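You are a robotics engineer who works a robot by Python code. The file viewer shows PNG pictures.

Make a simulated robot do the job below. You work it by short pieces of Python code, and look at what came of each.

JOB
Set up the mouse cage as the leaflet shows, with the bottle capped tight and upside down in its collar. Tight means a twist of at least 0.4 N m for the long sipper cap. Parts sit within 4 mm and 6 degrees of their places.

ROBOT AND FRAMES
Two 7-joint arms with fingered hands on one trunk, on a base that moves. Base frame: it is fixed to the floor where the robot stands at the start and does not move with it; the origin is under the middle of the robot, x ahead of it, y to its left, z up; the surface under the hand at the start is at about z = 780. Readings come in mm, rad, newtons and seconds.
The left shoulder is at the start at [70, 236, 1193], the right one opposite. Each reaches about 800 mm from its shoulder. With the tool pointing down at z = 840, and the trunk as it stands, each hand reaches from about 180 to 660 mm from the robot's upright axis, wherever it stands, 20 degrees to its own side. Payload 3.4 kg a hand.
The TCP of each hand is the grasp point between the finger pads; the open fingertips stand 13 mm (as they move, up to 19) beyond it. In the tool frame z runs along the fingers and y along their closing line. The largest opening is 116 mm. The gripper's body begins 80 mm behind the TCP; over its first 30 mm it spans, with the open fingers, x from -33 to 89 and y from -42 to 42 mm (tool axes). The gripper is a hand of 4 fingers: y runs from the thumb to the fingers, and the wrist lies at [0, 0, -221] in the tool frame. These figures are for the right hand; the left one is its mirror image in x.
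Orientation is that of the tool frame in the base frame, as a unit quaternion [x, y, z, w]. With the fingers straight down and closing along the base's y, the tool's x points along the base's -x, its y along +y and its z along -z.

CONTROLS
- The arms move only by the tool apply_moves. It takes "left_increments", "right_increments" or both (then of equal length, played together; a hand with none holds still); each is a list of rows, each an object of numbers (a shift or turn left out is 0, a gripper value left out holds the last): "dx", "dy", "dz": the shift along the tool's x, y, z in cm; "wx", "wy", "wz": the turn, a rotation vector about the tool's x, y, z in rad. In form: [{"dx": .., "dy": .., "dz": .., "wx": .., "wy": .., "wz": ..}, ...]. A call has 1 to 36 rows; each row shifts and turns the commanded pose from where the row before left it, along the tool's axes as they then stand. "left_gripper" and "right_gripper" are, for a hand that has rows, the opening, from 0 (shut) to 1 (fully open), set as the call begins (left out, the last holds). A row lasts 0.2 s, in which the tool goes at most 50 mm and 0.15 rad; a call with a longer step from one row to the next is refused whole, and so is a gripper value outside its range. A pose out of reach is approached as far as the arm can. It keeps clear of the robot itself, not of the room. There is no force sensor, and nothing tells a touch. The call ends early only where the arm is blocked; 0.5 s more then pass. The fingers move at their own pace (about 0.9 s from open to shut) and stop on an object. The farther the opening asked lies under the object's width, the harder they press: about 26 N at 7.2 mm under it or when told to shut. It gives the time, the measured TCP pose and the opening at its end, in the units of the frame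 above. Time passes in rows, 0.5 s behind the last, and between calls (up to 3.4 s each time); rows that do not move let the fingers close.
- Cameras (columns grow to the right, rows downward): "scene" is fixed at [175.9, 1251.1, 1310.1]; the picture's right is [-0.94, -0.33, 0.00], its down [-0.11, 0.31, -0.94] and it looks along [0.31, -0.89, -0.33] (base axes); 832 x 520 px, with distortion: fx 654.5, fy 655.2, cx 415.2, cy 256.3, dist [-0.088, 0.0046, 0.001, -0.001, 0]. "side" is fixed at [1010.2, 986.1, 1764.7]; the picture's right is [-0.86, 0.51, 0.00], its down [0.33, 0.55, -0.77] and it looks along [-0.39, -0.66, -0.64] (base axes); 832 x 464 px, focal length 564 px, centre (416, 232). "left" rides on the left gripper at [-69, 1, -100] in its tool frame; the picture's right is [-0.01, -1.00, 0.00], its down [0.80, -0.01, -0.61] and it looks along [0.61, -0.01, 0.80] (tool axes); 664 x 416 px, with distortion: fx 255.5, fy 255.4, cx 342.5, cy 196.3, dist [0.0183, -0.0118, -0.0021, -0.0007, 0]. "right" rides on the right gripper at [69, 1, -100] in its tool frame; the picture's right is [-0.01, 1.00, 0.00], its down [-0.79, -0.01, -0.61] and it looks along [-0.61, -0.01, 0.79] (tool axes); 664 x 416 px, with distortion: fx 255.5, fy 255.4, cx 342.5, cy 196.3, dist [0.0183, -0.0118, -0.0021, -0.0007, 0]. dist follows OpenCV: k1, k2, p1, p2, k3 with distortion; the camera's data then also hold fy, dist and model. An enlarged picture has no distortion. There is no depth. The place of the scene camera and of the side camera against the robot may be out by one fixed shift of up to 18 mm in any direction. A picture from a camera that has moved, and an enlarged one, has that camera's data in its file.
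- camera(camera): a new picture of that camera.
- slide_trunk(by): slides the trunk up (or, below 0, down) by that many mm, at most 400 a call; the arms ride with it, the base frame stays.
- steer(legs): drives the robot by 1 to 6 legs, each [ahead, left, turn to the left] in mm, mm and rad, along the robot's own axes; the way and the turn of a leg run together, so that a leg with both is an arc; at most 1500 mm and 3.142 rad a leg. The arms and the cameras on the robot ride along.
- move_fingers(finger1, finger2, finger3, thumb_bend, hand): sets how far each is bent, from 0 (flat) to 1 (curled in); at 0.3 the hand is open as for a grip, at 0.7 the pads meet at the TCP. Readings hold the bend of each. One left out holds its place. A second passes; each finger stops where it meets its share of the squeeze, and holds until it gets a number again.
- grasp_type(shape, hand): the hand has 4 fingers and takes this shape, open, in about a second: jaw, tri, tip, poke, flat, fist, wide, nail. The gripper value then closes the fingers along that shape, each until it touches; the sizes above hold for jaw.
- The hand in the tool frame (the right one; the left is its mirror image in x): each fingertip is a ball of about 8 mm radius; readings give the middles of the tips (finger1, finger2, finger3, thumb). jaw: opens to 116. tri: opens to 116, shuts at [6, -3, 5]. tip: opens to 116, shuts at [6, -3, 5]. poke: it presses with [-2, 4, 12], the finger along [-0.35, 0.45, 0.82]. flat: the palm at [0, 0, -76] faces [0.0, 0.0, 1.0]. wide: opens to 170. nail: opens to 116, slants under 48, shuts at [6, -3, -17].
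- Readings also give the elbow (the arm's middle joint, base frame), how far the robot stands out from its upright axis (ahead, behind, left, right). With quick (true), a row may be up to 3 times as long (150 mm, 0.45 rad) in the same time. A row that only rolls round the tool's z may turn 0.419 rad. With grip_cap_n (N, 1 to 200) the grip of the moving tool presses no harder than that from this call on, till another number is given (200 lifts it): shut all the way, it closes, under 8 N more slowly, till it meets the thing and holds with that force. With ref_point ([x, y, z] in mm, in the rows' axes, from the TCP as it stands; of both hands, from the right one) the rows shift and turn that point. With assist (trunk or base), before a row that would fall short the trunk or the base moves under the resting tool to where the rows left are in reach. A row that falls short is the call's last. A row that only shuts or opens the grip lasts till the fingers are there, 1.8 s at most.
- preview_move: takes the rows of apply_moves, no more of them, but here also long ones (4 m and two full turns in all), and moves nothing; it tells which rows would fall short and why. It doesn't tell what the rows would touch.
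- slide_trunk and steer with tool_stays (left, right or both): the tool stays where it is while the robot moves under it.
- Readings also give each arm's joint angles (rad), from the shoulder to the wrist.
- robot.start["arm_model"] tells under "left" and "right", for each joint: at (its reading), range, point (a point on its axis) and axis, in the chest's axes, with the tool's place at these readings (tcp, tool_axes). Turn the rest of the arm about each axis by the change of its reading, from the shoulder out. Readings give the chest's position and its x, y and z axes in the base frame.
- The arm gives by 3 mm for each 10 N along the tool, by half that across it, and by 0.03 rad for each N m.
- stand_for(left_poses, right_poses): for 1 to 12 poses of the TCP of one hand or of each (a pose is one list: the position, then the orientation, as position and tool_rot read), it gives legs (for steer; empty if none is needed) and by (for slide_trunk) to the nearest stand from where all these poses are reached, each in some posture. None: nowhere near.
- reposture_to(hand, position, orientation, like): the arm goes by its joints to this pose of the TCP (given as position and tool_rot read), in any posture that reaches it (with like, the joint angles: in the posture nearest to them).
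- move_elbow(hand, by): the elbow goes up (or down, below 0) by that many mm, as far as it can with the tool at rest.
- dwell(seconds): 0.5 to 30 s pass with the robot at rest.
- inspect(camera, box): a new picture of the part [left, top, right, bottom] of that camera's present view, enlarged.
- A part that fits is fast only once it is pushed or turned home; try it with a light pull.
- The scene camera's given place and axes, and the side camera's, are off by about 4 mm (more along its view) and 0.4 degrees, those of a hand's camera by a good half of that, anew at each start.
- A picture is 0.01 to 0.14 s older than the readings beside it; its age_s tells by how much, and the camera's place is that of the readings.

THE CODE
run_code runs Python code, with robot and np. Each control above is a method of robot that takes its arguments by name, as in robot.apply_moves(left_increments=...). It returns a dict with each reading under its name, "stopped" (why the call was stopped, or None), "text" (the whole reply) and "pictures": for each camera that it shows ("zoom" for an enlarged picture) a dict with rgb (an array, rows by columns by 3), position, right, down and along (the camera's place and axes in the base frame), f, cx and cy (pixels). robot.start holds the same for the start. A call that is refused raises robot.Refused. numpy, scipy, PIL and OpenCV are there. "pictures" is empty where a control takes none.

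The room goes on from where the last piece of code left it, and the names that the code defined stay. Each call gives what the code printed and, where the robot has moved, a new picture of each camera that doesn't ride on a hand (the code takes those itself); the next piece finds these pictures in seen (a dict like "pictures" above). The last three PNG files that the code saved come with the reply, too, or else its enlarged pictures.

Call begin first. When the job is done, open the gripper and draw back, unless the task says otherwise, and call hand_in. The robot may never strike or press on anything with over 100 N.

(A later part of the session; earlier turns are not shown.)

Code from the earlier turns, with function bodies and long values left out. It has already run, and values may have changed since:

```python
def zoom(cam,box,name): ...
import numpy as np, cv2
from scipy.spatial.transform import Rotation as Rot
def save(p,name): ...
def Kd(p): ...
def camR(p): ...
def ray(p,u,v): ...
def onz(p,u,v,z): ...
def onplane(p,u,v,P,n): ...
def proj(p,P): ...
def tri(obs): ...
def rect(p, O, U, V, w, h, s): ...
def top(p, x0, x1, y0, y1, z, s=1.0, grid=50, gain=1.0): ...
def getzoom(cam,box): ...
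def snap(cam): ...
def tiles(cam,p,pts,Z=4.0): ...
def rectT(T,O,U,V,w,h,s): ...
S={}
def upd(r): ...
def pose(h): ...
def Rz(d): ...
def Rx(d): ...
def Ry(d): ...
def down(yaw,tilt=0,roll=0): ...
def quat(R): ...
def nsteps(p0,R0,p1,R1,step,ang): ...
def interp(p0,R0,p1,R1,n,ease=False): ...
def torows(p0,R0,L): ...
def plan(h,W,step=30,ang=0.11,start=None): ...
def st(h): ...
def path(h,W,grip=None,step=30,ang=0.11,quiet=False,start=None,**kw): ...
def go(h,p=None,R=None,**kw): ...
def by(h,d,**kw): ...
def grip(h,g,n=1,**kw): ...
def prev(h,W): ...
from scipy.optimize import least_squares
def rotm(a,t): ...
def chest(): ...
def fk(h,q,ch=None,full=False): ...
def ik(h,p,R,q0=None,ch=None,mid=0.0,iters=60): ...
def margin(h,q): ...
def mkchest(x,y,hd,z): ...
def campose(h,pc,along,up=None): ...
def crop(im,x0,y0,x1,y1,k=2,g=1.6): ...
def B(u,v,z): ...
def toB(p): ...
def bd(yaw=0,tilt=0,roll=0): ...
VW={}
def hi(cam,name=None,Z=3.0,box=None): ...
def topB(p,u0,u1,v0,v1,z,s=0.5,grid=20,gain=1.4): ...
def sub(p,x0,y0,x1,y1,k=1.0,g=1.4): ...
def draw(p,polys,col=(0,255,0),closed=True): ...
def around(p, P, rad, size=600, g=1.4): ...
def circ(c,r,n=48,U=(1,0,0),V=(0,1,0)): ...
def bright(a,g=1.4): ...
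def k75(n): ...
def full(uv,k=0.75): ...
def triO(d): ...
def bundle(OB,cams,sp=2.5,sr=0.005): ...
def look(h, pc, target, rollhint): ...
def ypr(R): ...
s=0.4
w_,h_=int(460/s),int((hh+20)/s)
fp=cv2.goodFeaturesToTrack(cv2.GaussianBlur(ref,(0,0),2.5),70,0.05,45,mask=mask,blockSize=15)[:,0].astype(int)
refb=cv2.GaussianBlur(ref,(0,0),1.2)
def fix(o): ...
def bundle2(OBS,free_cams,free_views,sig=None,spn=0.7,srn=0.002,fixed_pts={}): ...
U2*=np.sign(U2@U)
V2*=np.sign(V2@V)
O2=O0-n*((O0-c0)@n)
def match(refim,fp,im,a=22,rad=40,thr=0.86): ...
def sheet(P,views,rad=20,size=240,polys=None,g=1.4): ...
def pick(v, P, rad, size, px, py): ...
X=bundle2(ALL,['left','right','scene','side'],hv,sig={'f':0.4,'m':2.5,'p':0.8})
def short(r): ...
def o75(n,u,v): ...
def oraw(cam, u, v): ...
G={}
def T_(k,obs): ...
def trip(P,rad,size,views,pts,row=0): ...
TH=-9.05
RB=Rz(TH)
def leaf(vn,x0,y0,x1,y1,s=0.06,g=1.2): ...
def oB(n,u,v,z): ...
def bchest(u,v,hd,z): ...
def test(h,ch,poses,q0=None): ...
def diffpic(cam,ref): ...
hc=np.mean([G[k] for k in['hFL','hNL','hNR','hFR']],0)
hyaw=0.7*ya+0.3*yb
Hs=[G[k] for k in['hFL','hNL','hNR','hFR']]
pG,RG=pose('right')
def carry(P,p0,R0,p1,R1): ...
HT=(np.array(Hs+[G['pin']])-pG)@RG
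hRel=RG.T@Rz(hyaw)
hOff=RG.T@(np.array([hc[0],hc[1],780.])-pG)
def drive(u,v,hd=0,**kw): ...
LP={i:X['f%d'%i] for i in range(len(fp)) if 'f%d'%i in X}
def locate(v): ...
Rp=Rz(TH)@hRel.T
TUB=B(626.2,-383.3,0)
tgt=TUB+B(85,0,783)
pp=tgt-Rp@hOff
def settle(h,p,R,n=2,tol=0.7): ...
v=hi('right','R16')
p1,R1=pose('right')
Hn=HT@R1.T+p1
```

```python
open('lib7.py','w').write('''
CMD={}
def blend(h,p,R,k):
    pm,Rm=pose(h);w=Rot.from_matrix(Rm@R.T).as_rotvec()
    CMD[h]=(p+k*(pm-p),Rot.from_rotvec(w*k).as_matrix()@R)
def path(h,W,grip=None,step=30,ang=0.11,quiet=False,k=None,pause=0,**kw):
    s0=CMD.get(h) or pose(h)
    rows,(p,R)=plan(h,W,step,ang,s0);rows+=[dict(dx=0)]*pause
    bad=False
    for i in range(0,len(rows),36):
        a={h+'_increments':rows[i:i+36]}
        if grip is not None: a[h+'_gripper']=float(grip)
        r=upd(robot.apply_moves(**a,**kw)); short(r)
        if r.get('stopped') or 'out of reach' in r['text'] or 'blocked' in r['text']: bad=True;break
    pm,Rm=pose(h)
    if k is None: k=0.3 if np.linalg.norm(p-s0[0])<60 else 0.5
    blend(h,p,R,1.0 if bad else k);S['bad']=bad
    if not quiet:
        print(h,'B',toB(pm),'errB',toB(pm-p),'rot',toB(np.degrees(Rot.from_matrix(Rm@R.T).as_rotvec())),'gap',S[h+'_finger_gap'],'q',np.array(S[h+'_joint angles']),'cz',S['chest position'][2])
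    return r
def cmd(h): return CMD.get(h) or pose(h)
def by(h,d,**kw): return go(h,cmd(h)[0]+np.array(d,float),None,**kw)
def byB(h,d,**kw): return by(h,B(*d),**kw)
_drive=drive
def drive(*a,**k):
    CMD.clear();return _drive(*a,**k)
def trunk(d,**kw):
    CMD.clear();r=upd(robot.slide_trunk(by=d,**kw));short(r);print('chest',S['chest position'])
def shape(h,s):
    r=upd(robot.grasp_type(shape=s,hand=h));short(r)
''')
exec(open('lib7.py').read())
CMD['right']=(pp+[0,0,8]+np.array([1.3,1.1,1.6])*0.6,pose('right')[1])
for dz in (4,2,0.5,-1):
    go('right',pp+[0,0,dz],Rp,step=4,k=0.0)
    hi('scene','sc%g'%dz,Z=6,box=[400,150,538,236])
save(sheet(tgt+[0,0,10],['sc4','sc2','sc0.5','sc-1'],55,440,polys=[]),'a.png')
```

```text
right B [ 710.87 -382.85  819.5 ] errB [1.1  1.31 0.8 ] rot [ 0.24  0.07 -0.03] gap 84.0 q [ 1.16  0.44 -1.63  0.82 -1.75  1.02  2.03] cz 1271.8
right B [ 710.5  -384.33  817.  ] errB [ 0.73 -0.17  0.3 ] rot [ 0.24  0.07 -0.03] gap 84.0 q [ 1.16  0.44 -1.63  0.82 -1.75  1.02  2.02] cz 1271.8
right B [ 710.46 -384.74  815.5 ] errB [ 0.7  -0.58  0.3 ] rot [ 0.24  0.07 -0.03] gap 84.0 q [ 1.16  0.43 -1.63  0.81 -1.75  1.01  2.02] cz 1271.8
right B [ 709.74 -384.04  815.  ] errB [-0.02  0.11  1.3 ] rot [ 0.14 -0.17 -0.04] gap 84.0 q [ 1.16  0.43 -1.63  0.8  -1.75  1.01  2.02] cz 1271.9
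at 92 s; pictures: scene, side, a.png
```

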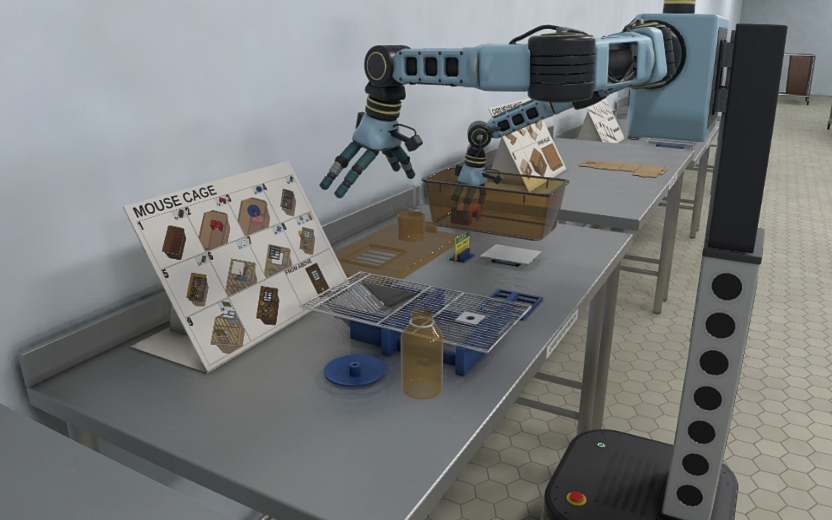

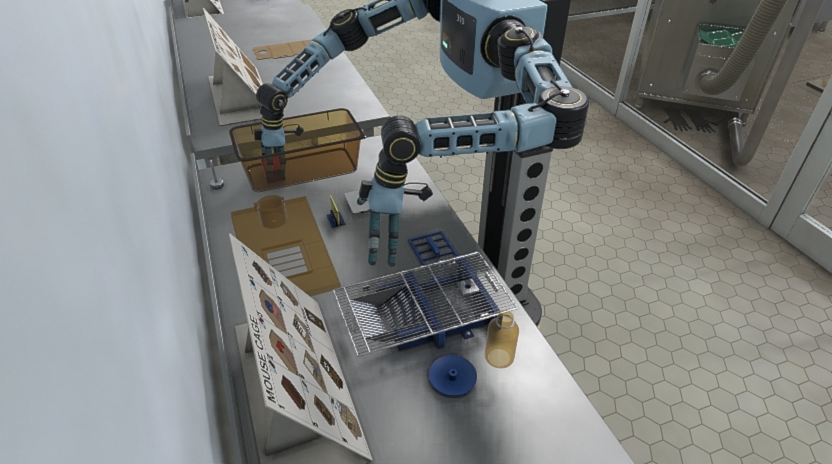

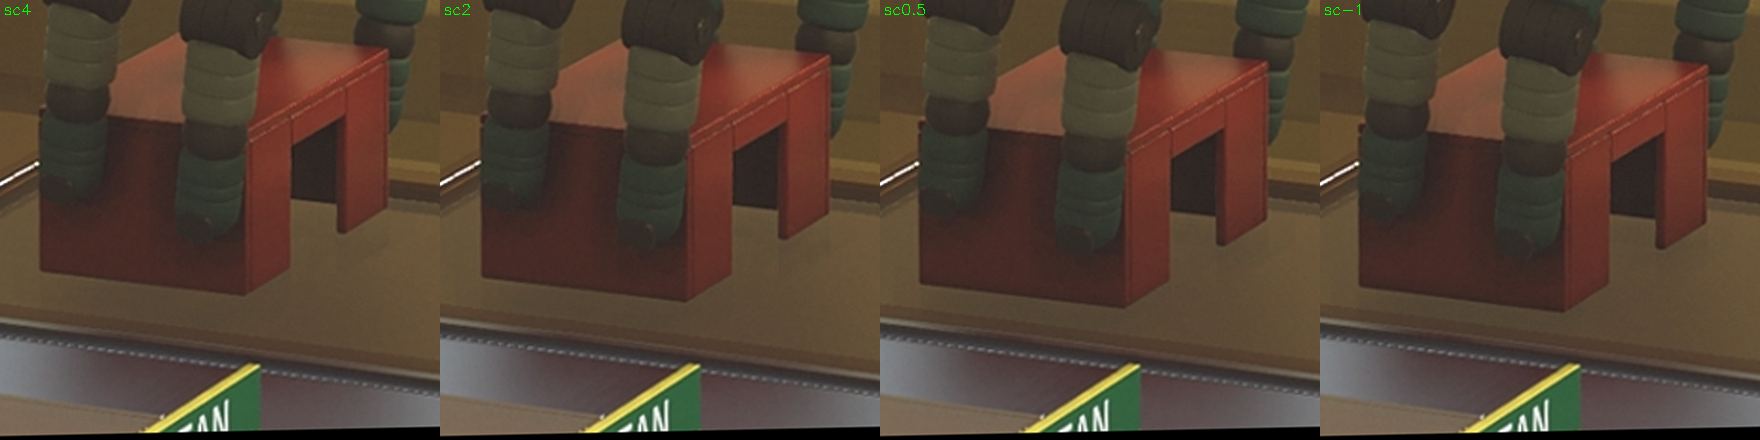

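```python
go('right',pp+[0,0,-1.8],Rp,step=4,k=0.0)
hi('scene','sc-2',Z=6,box=[400,150,538,236])
grip('right',0.85,n=2)
hi('scene','sc-3',Z=6,box=[400,150,538,236])
path('right',[(pp+B(-5,0,60),None),(pp+B(-20,0,170),None)],step=18)
hi('scene','sc-4',Z=6,box=[400,150,538,236])
save(sheet(tgt+[0,0,10],['sc-1','sc-2','sc-3','sc-4'],55,440,polys=[]),'a.png')
shape('right','wide')
go('right',B(610,-384,1020),bd(0,10))
v=hi('right','R17');save(sub(v,0,0,1992,1060,0.6,1.2),'b.png')
```

```text
right B [ 709.73 -383.94  814.8 ] errB [-0.04  0.21  1.9 ] rot [ 0.03 -0.18 -0.05] gap 84.0 q [ 1.16  0.43 -1.63  0.8  -1.75  1.01  2.02] cz 1270.9
right p [ 640.7 -492.   814.5] ypr [-9.23 -8.02  0.42] gap 98.8 q [ 1.15  0.42 -1.63  0.79 -1.75  1.01  2.01] bend [0.36, 0.36, 0.36, 0.36] chestz 1270.8
right B [ 689.33 -386.18  986.8 ] errB [-0.44 -2.02  2.1 ] rot [ 0.24 -0.05  0.08] gap 98.8 q [ 1.47  0.73 -1.61  1.36 -1.71  1.33  2.23] cz 1270.9
right B [ 611.39 -385.12 1019.6 ] errB [ 1.39 -1.12 -0.4 ] rot [0.27 0.04 0.27] gap 170.0 q [ 1.51  0.77 -1.58  1.44 -1.49  1.65  2.24] cz 1270.9
at 99 s; pictures: scene, side, a.png, b.png
```

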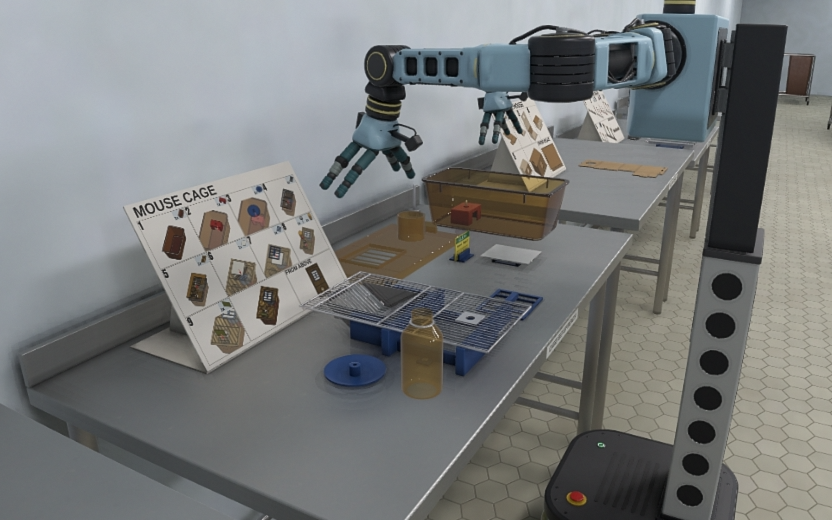

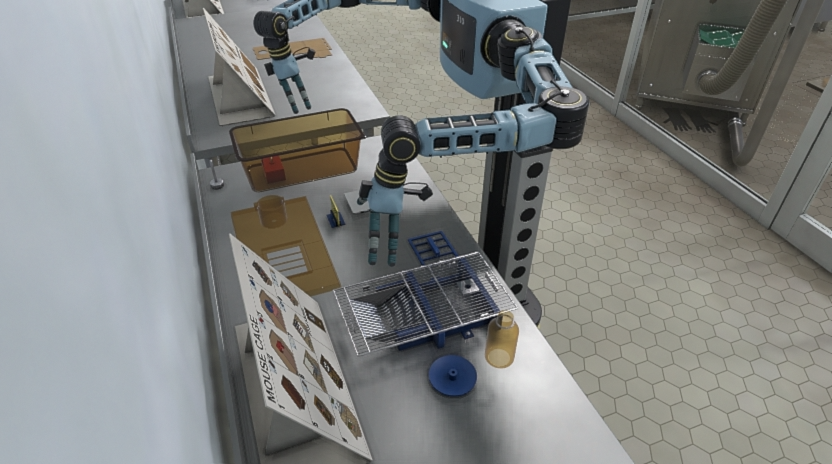

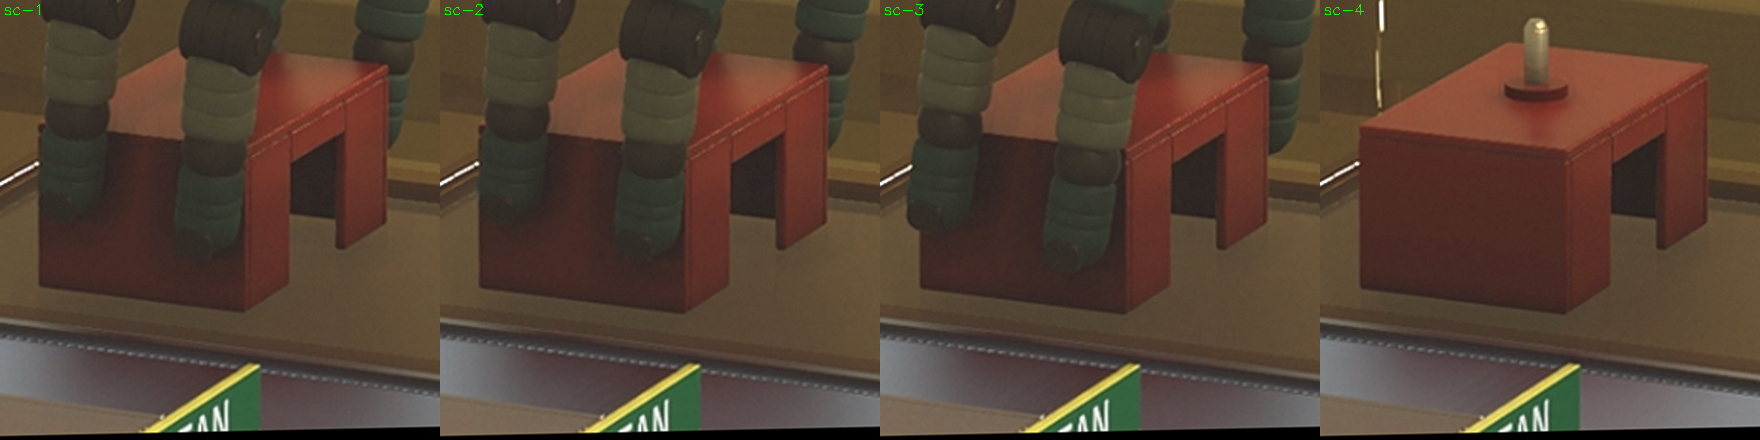

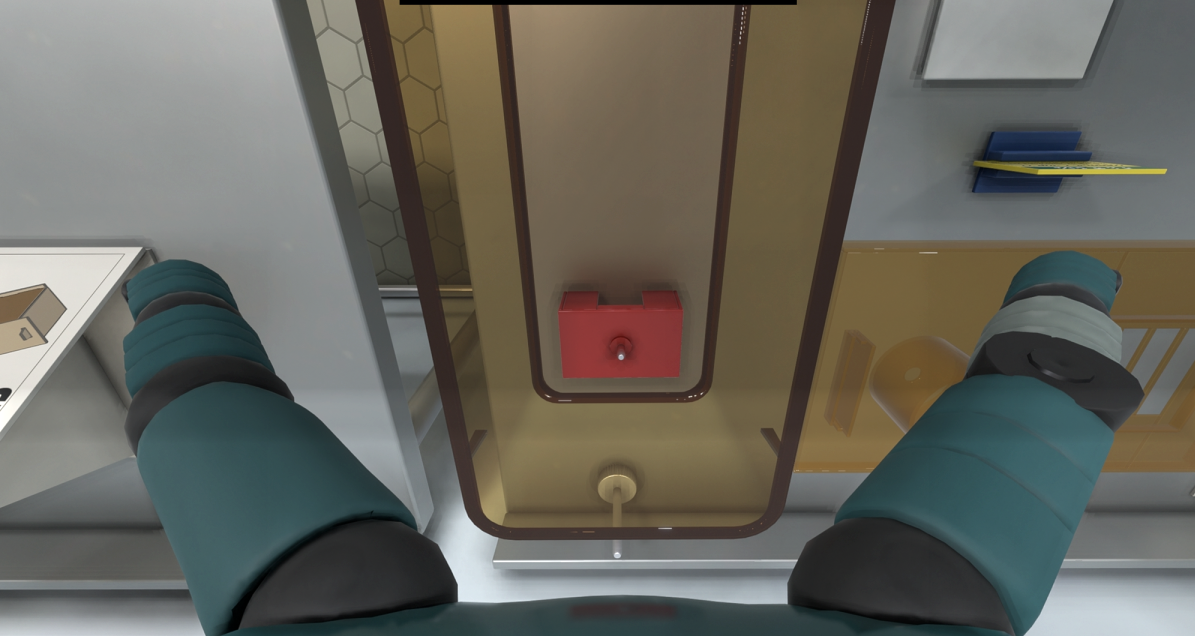

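```python
open('lib8.py','w').write('''
from scipy.ndimage import map_coordinates
def edgefit(items,x0,rad=(10,5,3),thr=4.0,n=24,verbose=True,prior=None):
    # items: list of (view, fn(x)->list of (A,B,polarity)); polarity +1: brighter to the picture-left of A->B, 0: any
    x=np.array(x0,float)
    gs=[cv2.GaussianBlur(v['rgb'].astype(np.float32),(0,0),0.8) for v,_ in items]
    for R_ in rad:
        M=[]
        for (v,fn),g in zip(items,gs):
            H,W=g.shape[:2];mm=[]
            for si,(A,Bb,pol) in enumerate(fn(x)):
                t=(np.arange(n)+0.5)/n;P=np.outer(1-t,A)+np.outer(t,Bb);q=proj(v,P);q2=proj(v,P+(np.array(Bb)-A)*1e-3)
                d=q2-q;d/=np.linalg.norm(d,axis=1)[:,None]+1e-12;nr=np.c_[d[:,1],-d[:,0]]
                s_=np.arange(-R_-1,R_+1.01,0.25)
                for i in range(n):
                    if not(R_+3<q[i,0]<W-R_-3 and R_+12<q[i,1]<H-R_-3):continue
                    pr=0
                    for tt in(-1.5,0,1.5):
                        c=q[i]+tt*d[i]+s_[:,None]*nr[i];pr=pr+np.array([map_coordinates(g[...,k],[c[:,1],c[:,0]],order=1) for k in range(3)])/3
                    dd=(pr[:,8:]-pr[:,:-8])/2;gr=np.linalg.norm(dd,axis=0)/1.7 if pol==0 else pol*dd.mean(0)
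                    j=int(np.argmax(gr))
                    if gr[j]<thr or j in(0,len(gr)-1):continue
                    mm.append((si,t[i],*(q[i]+s_[j+4]*nr[i]),*nr[i]))
            M.append(np.array(mm).reshape(-1,6))
        def res(x):
            o=[]
            for (v,fn),m in zip(items,M):
                if not len(m):continue
                sg=fn(x);A=np.array([s[0] for s in sg]);Bb=np.array([s[1] for s in sg]);si=m[:,0].astype(int)
                q=proj(v,A[si]*(1-m[:,1:2])+Bb[si]*m[:,1:2]);o.append(((q-m[:,2:4])*m[:,4:6]).sum(1))
            if prior is not None:o.append((x-np.array(x0))/np.array(prior))
            return np.concatenate(o)
        sol=least_squares(res,x,loss='cauchy',f_scale=1.0);x=sol.x
    if verbose: print('fit',x,'n',[len(m) for m in M],'med',np.median(np.abs(sol.fun)))
    return x
def frameB(u,v,z,yaw,pitch=0,roll=0): return B(u,v,z),RB@Rot.from_euler('ZYX',[yaw,pitch,roll],degrees=True).as_matrix()
def rectsegs(F,a,b,z=0,m=0,pol=0,cu=0,cv=0):
    p,R=F;f=lambda u,v:p+R@np.array([u+cu,v+cv,z])
    return [(f(a,-b+m),f(a,b-m),pol),(f(a-m,b),f(-a+m,b),pol),(f(-a,b-m),f(-a,-b+m),pol),(f(-a+m,-b),f(a-m,-b),pol)]
def segpolys(sg): return [np.array([s[0],s[1]]) for s in sg]
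''')
exec(open('lib8.py').read())
path('right',[(B(620,-384,1040),bd(90,10)),(B(650,-384,1020),bd(180,32))],step=30)
v=hi('right','R18',Z=4,box=[200,0,480,350])
hi('scene','sc',Z=6,box=[400,140,590,260]);hi('side','sd',Z=6,box=[215,90,375,200])
for n in ['R8','R17','R18']:
    if n=='R17':
        f1=lambda x:rectsegs(frameB(x[0],x[1],783,x[2]),155.3,x[3],m=22,pol=1)
        x=edgefit([(VW[n],f1)],[626,-383.5,0,69.3])
    else:
        f1=lambda x:rectsegs(frameB(x[0],x[1],783,x[2]),x[3],x[4],m=22,pol=1)
        x=edgefit([(VW[n],f1)],[626,-383.5,0,155,69.3])
    if n!='R8':
        f2=lambda x:rectsegs(frameB(x[0],x[1],824,x[2]),x[3],x[4],m=3,pol=0)
        y=edgefit([(VW[n],f2)],[711,-383.5,0,27.5,45],rad=(6,4,2))
        print(n,'house rel',y[:3]-x[:3])
save(draw(sub(v,0,0,1120,1400,0.8,1.2),segpolys(f1(x))+segpolys(f2(y))),'a.png')
save(sheet(B(711,-383.5,843),['R17','R18','sc','sd'],12,300),'b.png')
```

```text
right B [ 649.46 -383.82 1018.8 ] errB [-0.54  0.18 -1.2 ] rot [ 0.    0.08 -0.14] gap 170.0 q [ 1.59  1.06 -1.8   2.   -2.16  1.08 -0.45] cz 1274.1
fit [ 627.5  -383.72   -0.1   153.74   69.01] n [96] med 0.01544235027266978
fit [ 624.21 -381.48   -0.12   69.12] n [70] med 0.23225658596903104
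fit [ 712.33 -383.17    0.05   27.86   44.81] n [86] med 0.23452402570367148
R17 house rel [88.12 -1.69  0.17]
fit [ 627.05 -381.76   -0.04  153.73   68.94] n [96] med 0.24233097843810417
fit [  3809.64 -13485.88      0.02   3120.63  34347.08] n [16] med 0.24935229152819716
R18 house rel [  3182.59 -13104.13      0.06]
<string>:59: RuntimeWarning: invalid value encountered in cast
at 105 s; pictures: scene, side, a.png, b.png
```

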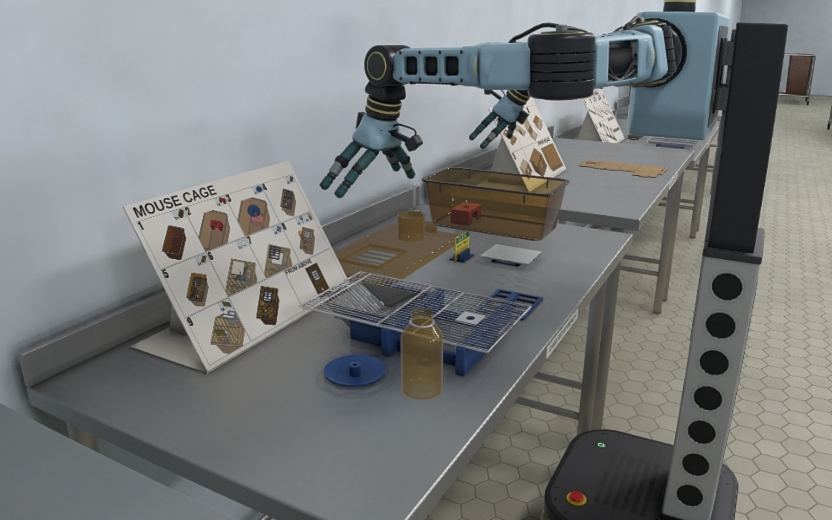

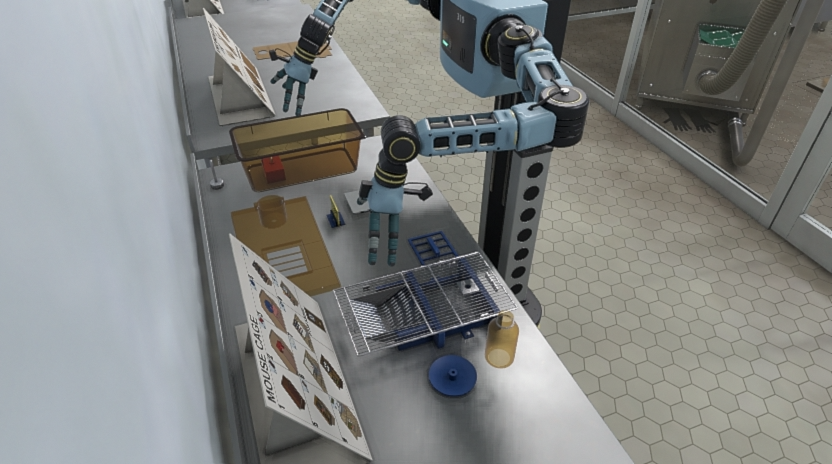

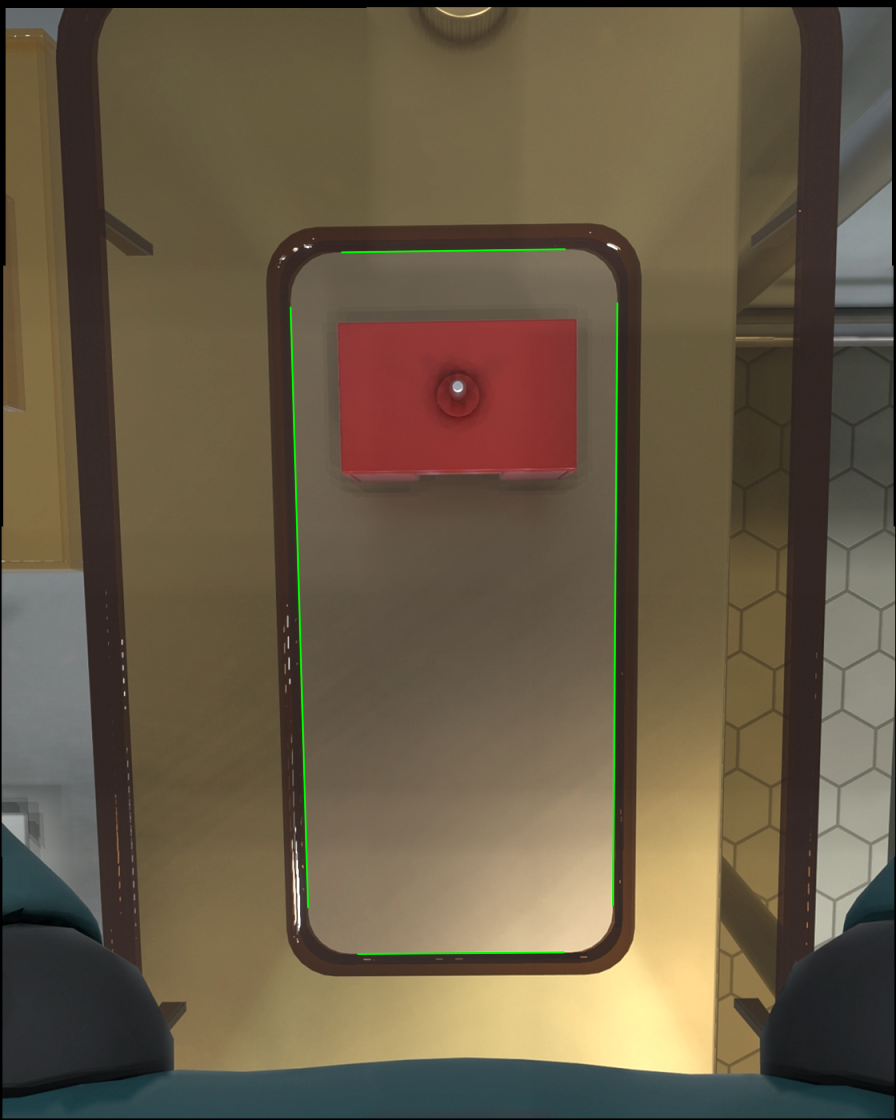

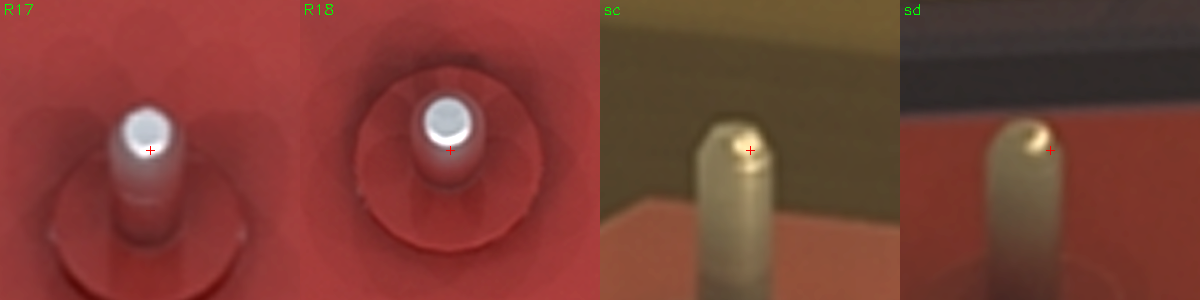

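```python
G['pin'],e=trip(B(711,-383.5,843),12,300,['R17','R18','sc','sd'],[(146,131),(448,119),(735,130),(1026,131)]);print(toB(G['pin']),e)
go('right',B(740,-384,1040),bd(180,35))
v=hi('right','R19',Z=4,box=[160,0,520,350])
a=topB(v,720,830,-500,-265,914,0.16,10,1.6)
c=B(627,-382,914)
save(a,'a.png')
save(topB(VW['R10'],425,520,-500,-265,914,0.16,10,1.6),'b.png')
save(sheet(B(700,-281,912),['sc','sd'],25,500,g=2.0),'c.png')
```

```text
[ 712.62 -383.4   844.57] [0.69 0.59 0.33 0.43]
right B [ 738.48 -383.92 1040.1 ] errB [-1.52  0.08  0.1 ] rot [-0.2   0.19  0.09] gap 170.0 q [ 1.6   0.86 -1.77  1.63 -2.06  0.99 -0.61] cz 1275.8
at 107 s; pictures: scene, side, a.png, b.png, c.png
```

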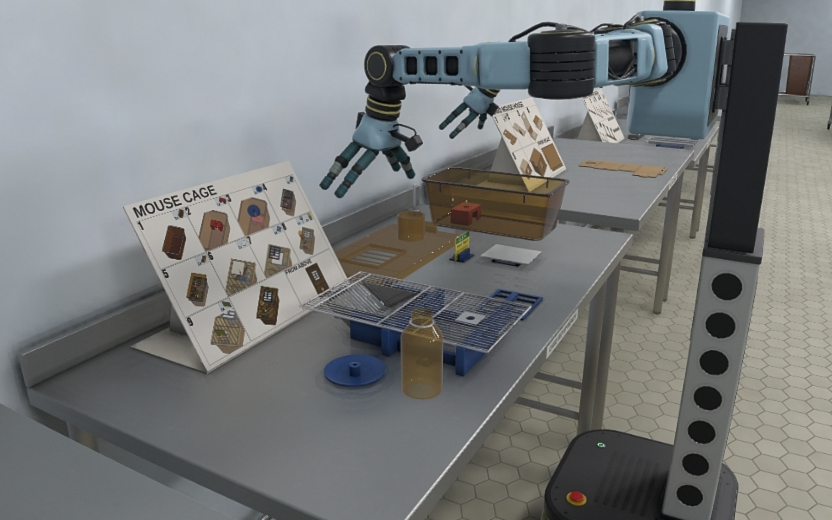

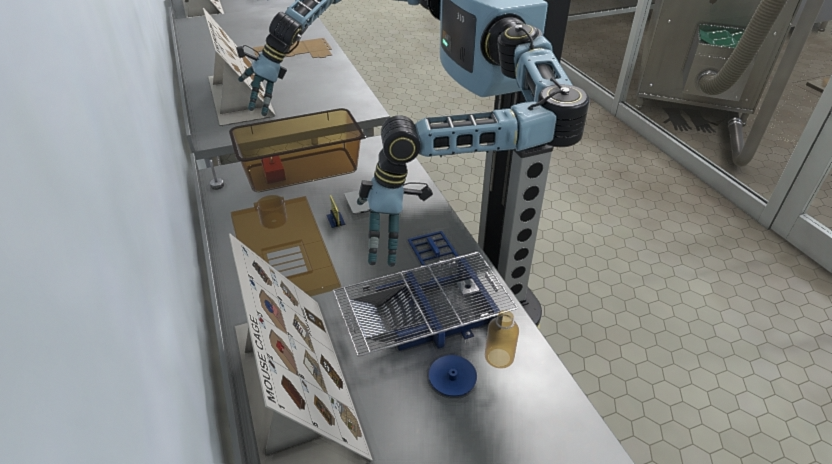

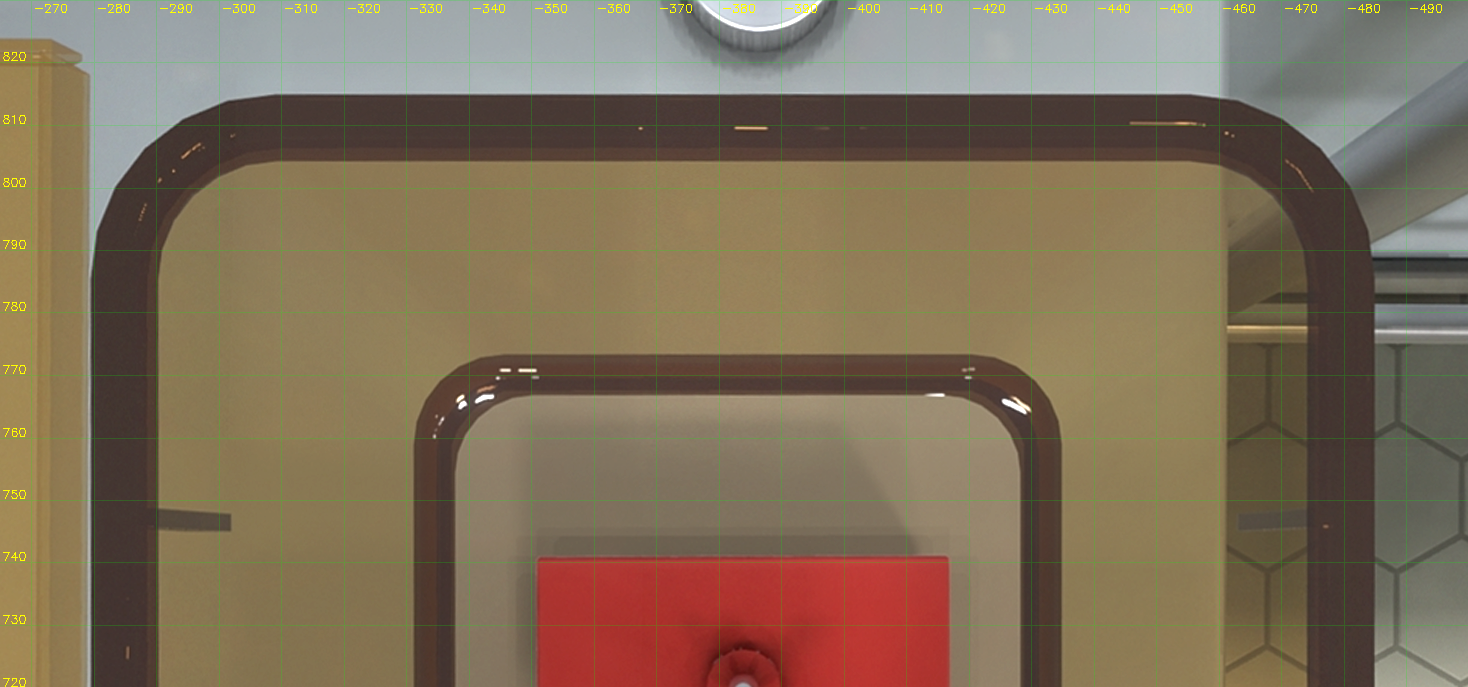

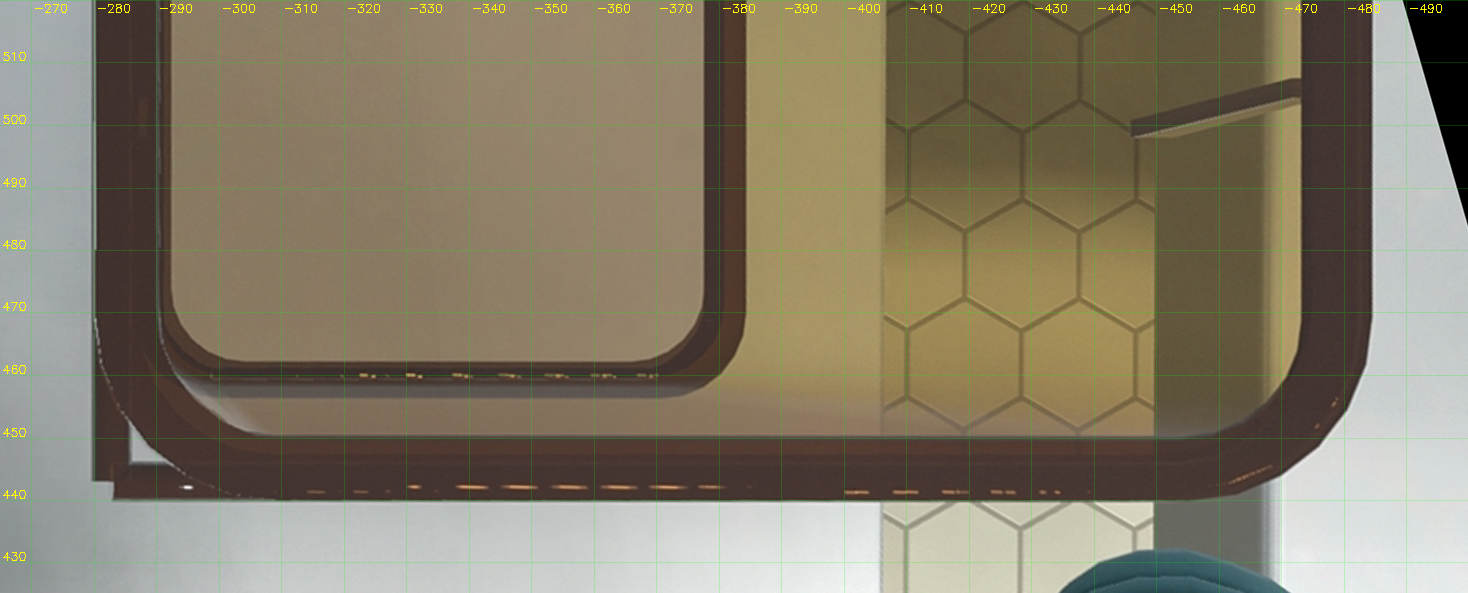

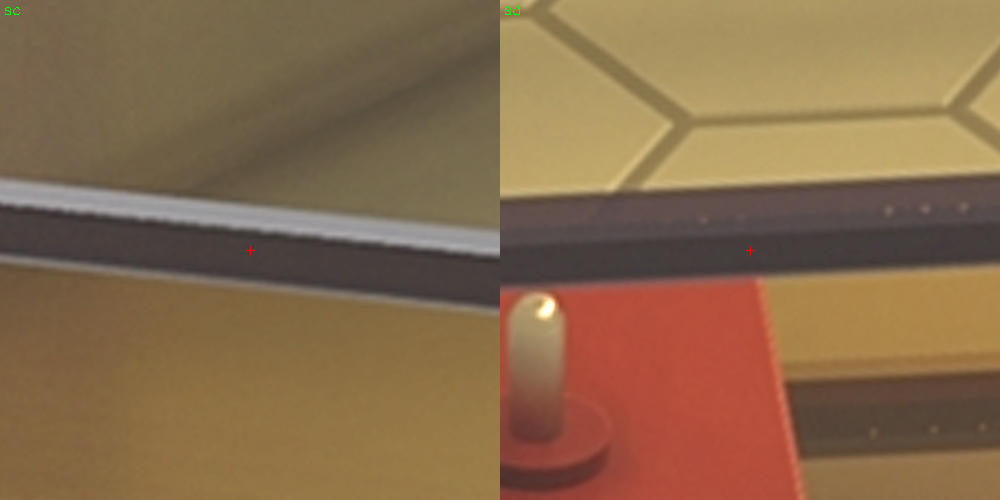

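```python
TUB=B(627.4,-382.1,0)
path('right',[(B(640,-384,1040),bd(100,5)),(B(560,-300,1040),bd(10,0))],step=35)
go('left',B(560,260,1080),bd(170,5))
shape('right','tri')
for g in (1,0.6,0.4,0.3,0.2,0.15,0.1,0.0):
    r=upd(robot.apply_moves(right_increments=[dict(dx=0)],right_gripper=g,grip_cap_n=10));print(g,S['right_finger_gap'],S['right_fingertips'])
    if g==0.15: save(snap('right'),'a.png')
grip('right',0.4)
drive(100,440)
```

```text
right B [ 560.   -300.25 1040.1 ] errB [-0.   -0.25  0.1 ] rot [ 0.11  0.02 -0.03] gap 170.0 q [ 1.55  0.78 -1.58  1.86 -1.59  1.55  2.48] cz 1275.3
left B [ 559.19  260.5  1078.1 ] errB [-0.81  0.5  -1.9 ] rot [ 0.12 -0.34  0.28] gap 169.2 q [ 1.41  1.4  -1.31  1.8  -1.6   1.58  1.8 ] cz 1275.2
1 115.0 [[18.6, 67.5, 3.6], [-18.5, 66.5, 3.8], [-19.2, -66.3, 4.8], [18.5, -66.8, 3.3]]
0.6 68.9 [[18.9, 42.3, 4.9], [-18.8, 41.8, 5.2], [-19.5, -41.8, 5.0], [19.0, -42.3, 5.2]]
0.4 47.2 [[19.2, 31.1, 5.1], [-19.2, 29.6, 4.5], [-19.2, -30.7, 3.4], [18.7, -32.4, 3.5]]
0.3 31.8 [[19.1, 23.3, 4.4], [-18.7, 22.9, 4.0], [-19.1, -22.4, 3.7], [18.6, -23.6, 5.0]]
0.2 21.8 [[19.2, 18.7, 4.8], [-19.6, 18.9, 3.5], [-19.2, -19.6, 4.9], [18.4, -18.6, 5.3]]
0.15 16.5 [[20.0, 11.4, 3.2], [-18.8, 11.9, 3.0], [-19.3, -12.4, 2.9], [18.7, -14.0, 2.9]]
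0.1 11.8 [[19.0, 11.8, 4.3], [-18.6, 12.8, 4.3], [-19.1, -12.9, 4.2], [19.3, -14.4, 3.8]]
0.0 0.2 [[19.7, 4.6, 4.7], [-18.4, 5.9, 4.1], [-19.4, -5.1, 4.5], [18.9, -6.1, 3.3]]
right p [ 505.8 -384.7 1040.1] ypr [ 0.92 -0.    0.11] gap 45.5 q [ 1.55  0.78 -1.58  1.86 -1.59  1.55  2.48] bend [0.54, 0.54, 0.54, 0.55] chestz 1275.2
robot at [102.12 444.09] -0.4610993991716654 chest [ 107.83  444.49 1274.9 ]
left [ 565.06  847.94 1078.9 ] [169.69   5.35   0.02]
right [ 559.37  288.58 1040.6 ] [9.39 0.11 0.  ]
at 129 s; pictures: scene, side, a.png
```

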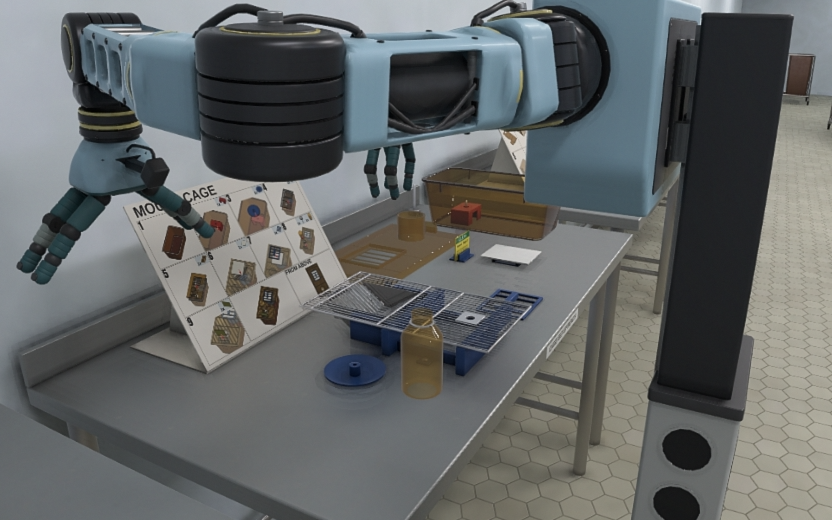

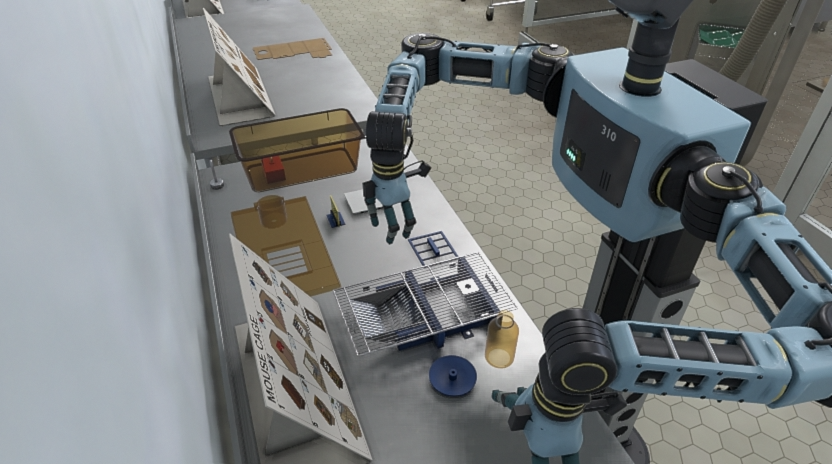

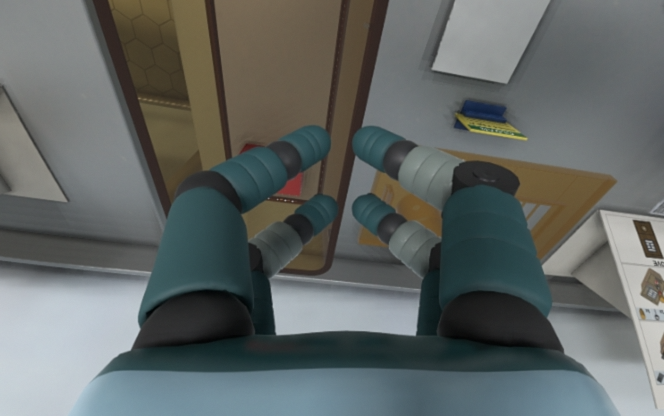

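```python
print(S['right_shape'])
shape('right','jaw')
wc=toB(X['pwheel'])
path('right',[(B(wc[0]+10,wc[1],1000),bd(0,0))],step=35)
v=hi('right','R20',Z=3)
hi('scene','sc',Z=6,box=[310,290,470,410]);hi('side','sd',Z=6,box=[410,300,540,410])
def circsegs(c,r,n=24,R=np.eye(3),a0=0,a1=360,pol=0):
    t=np.radians(np.linspace(a0,a1,n+1));P=np.array(c)+(np.c_[np.cos(t),np.sin(t),0*t]*r)@R.T
    return [(P[i],P[i+1],pol) for i in range(n)]
x=edgefit([(VW[n],lambda x:circsegs(B(*x[:3]),x[3],48)) for n in ['R20','L3','L1']]+[(VW['sc'],lambda x:circsegs(B(*x[:3]),x[3],24,a0=170,a1=350))],[wc[0],wc[1],789,50],n=2,rad=(8,4,3))
WH=x.copy()
save(sheet(B(*x[:3]),['R20','sc','sd'],60,600,polys=[circ(B(*x[:3]),x[3])]),'a.png')
save(sheet(B(x[0],x[1]+50,x[2]),['sc'],15,600,polys=[circ(B(*x[:3]),x[3],200),circ(B(x[0],x[1],x[2]-3),x[3],200)],g=2),'b.png')
```

```text
tri
right B [ 514.99  504.28 1001.1 ] errB [0.34 0.96 1.1 ] rot [ 0.    0.   -0.13] gap 114.7 q [ 1.43  0.1  -1.59  1.55 -1.71  1.53  3.02] cz 1278.1
fit [504.63 503.27 790.63  50.2 ] n [92, 96, 96, 41] med 0.4867752976274613
at 132 s; pictures: scene, side, a.png, b.png
```

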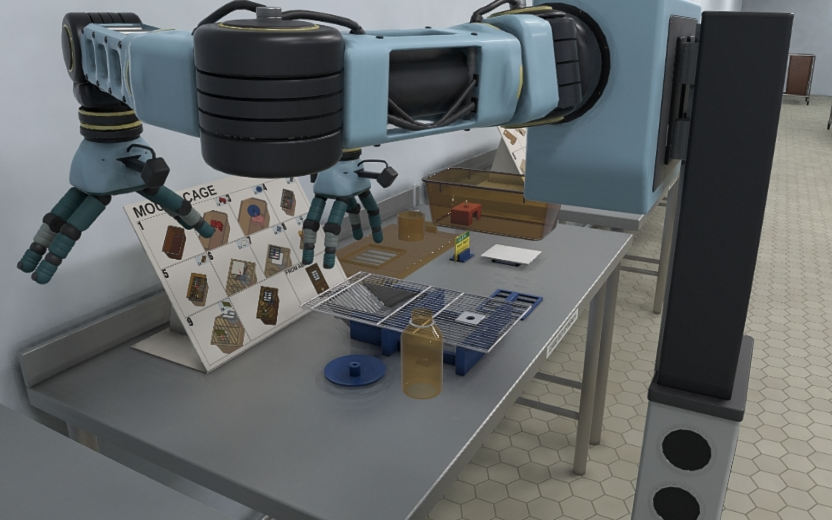

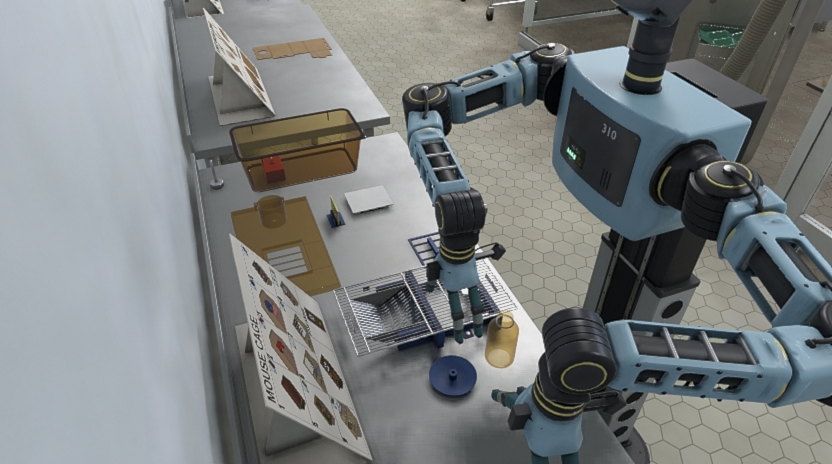

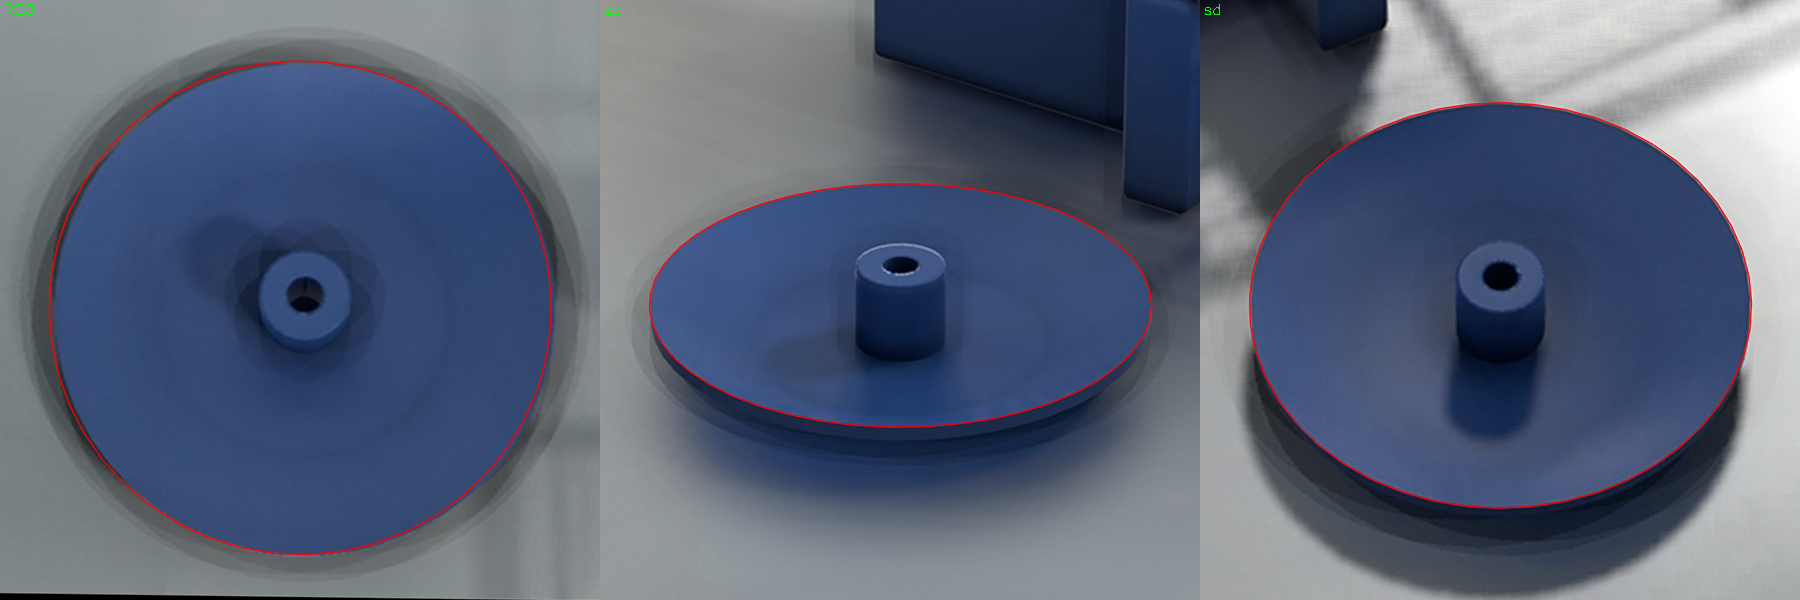

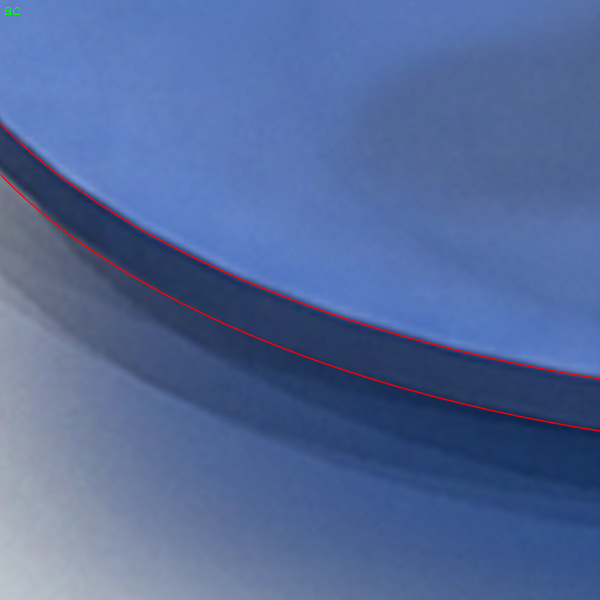

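```python
T_('ring',[o75('L1',975,162),o75('L3',464,551),oraw('scene',421.7,324),oraw('side',505.7,322)])
T_('bbot',[o75('L3',548,495),oraw('scene',421.5,386.5)])
Rw=bd(135)
pw=B(WH[0],WH[1],794)
go('right',pw+[0,0,170],Rw,step=30,ang=0.14)
go('right',pw+[0,0,30],Rw,step=20,grip=0.95)
v=hi('right','R21',Z=2)
save(draw(sub(v,0,0,1328,700,1.0,1.2),[circ(B(*WH[:3]),50)]),'a.png')
zoom('scene',[280,270,480,420],'b.png')
```

```text
ring [387.52 492.1  892.87] [0.71 0.52 0.89 1.18]
bbot [390.74 488.99 782.86] [0.58 0.58]
Traceback (most recent call last):
  File "code46", line 6, in <module>
    go('right',pw+[0,0,170],Rw,step=30,ang=0.14)
    ~~^^^^^^^^^^^^^^^^^^^^^^^^^^^^^^^^^^^^^^^^^^
Refused: row 6 steps farther than a row can; nothing moved
at 132 s; pictures: scene, side
```

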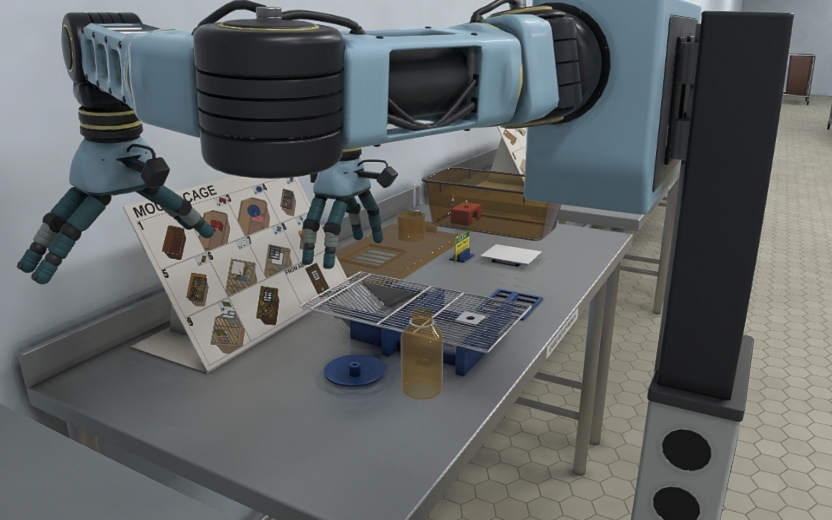

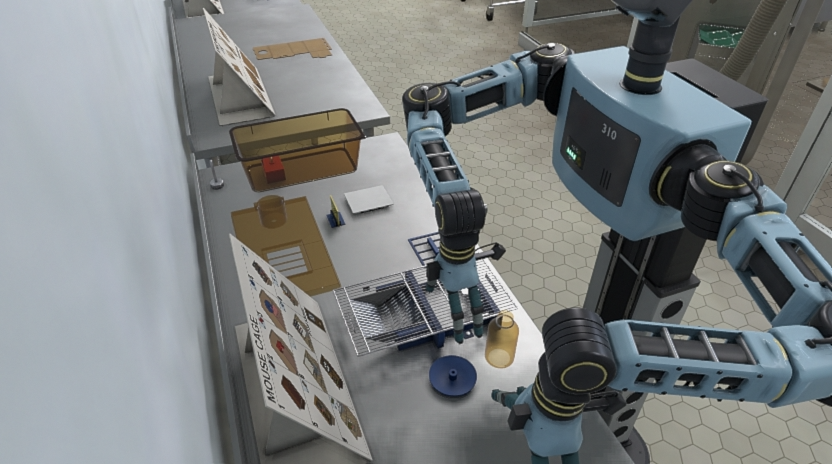

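```python
Rw=bd(230)
path('right',[(pw+[0,0,200],bd(115)),(pw+[0,0,170],Rw)],step=30,ang=0.115)
go('right',pw+[0,0,30],Rw,step=20,grip=0.95)
v=hi('right','R21',Z=2)
save(draw(sub(v,0,0,1328,700,1.0,1.2),[circ(B(*WH[:3]),50)]),'a.png')
zoom('scene',[280,270,480,420],'b.png')
```

```text
right B [505.03 503.2  964.2 ] errB [ 0.4  -0.07  0.2 ] rot [ 0.06 -0.1  -0.09] gap 114.7 q [ 1.47  0.09 -1.75  1.56 -1.67  1.38 -0.96] cz 1278.1
right B [504.7  504.67 823.3 ] errB [ 0.07  1.4  -0.7 ] rot [ 0.1   0.06 -0.09] gap 109.4 q [ 1.22 -0.02 -1.92  1.27 -1.83  1.15 -1.05] cz 1278.1
at 143 s; pictures: scene, side, a.png, b.png
```

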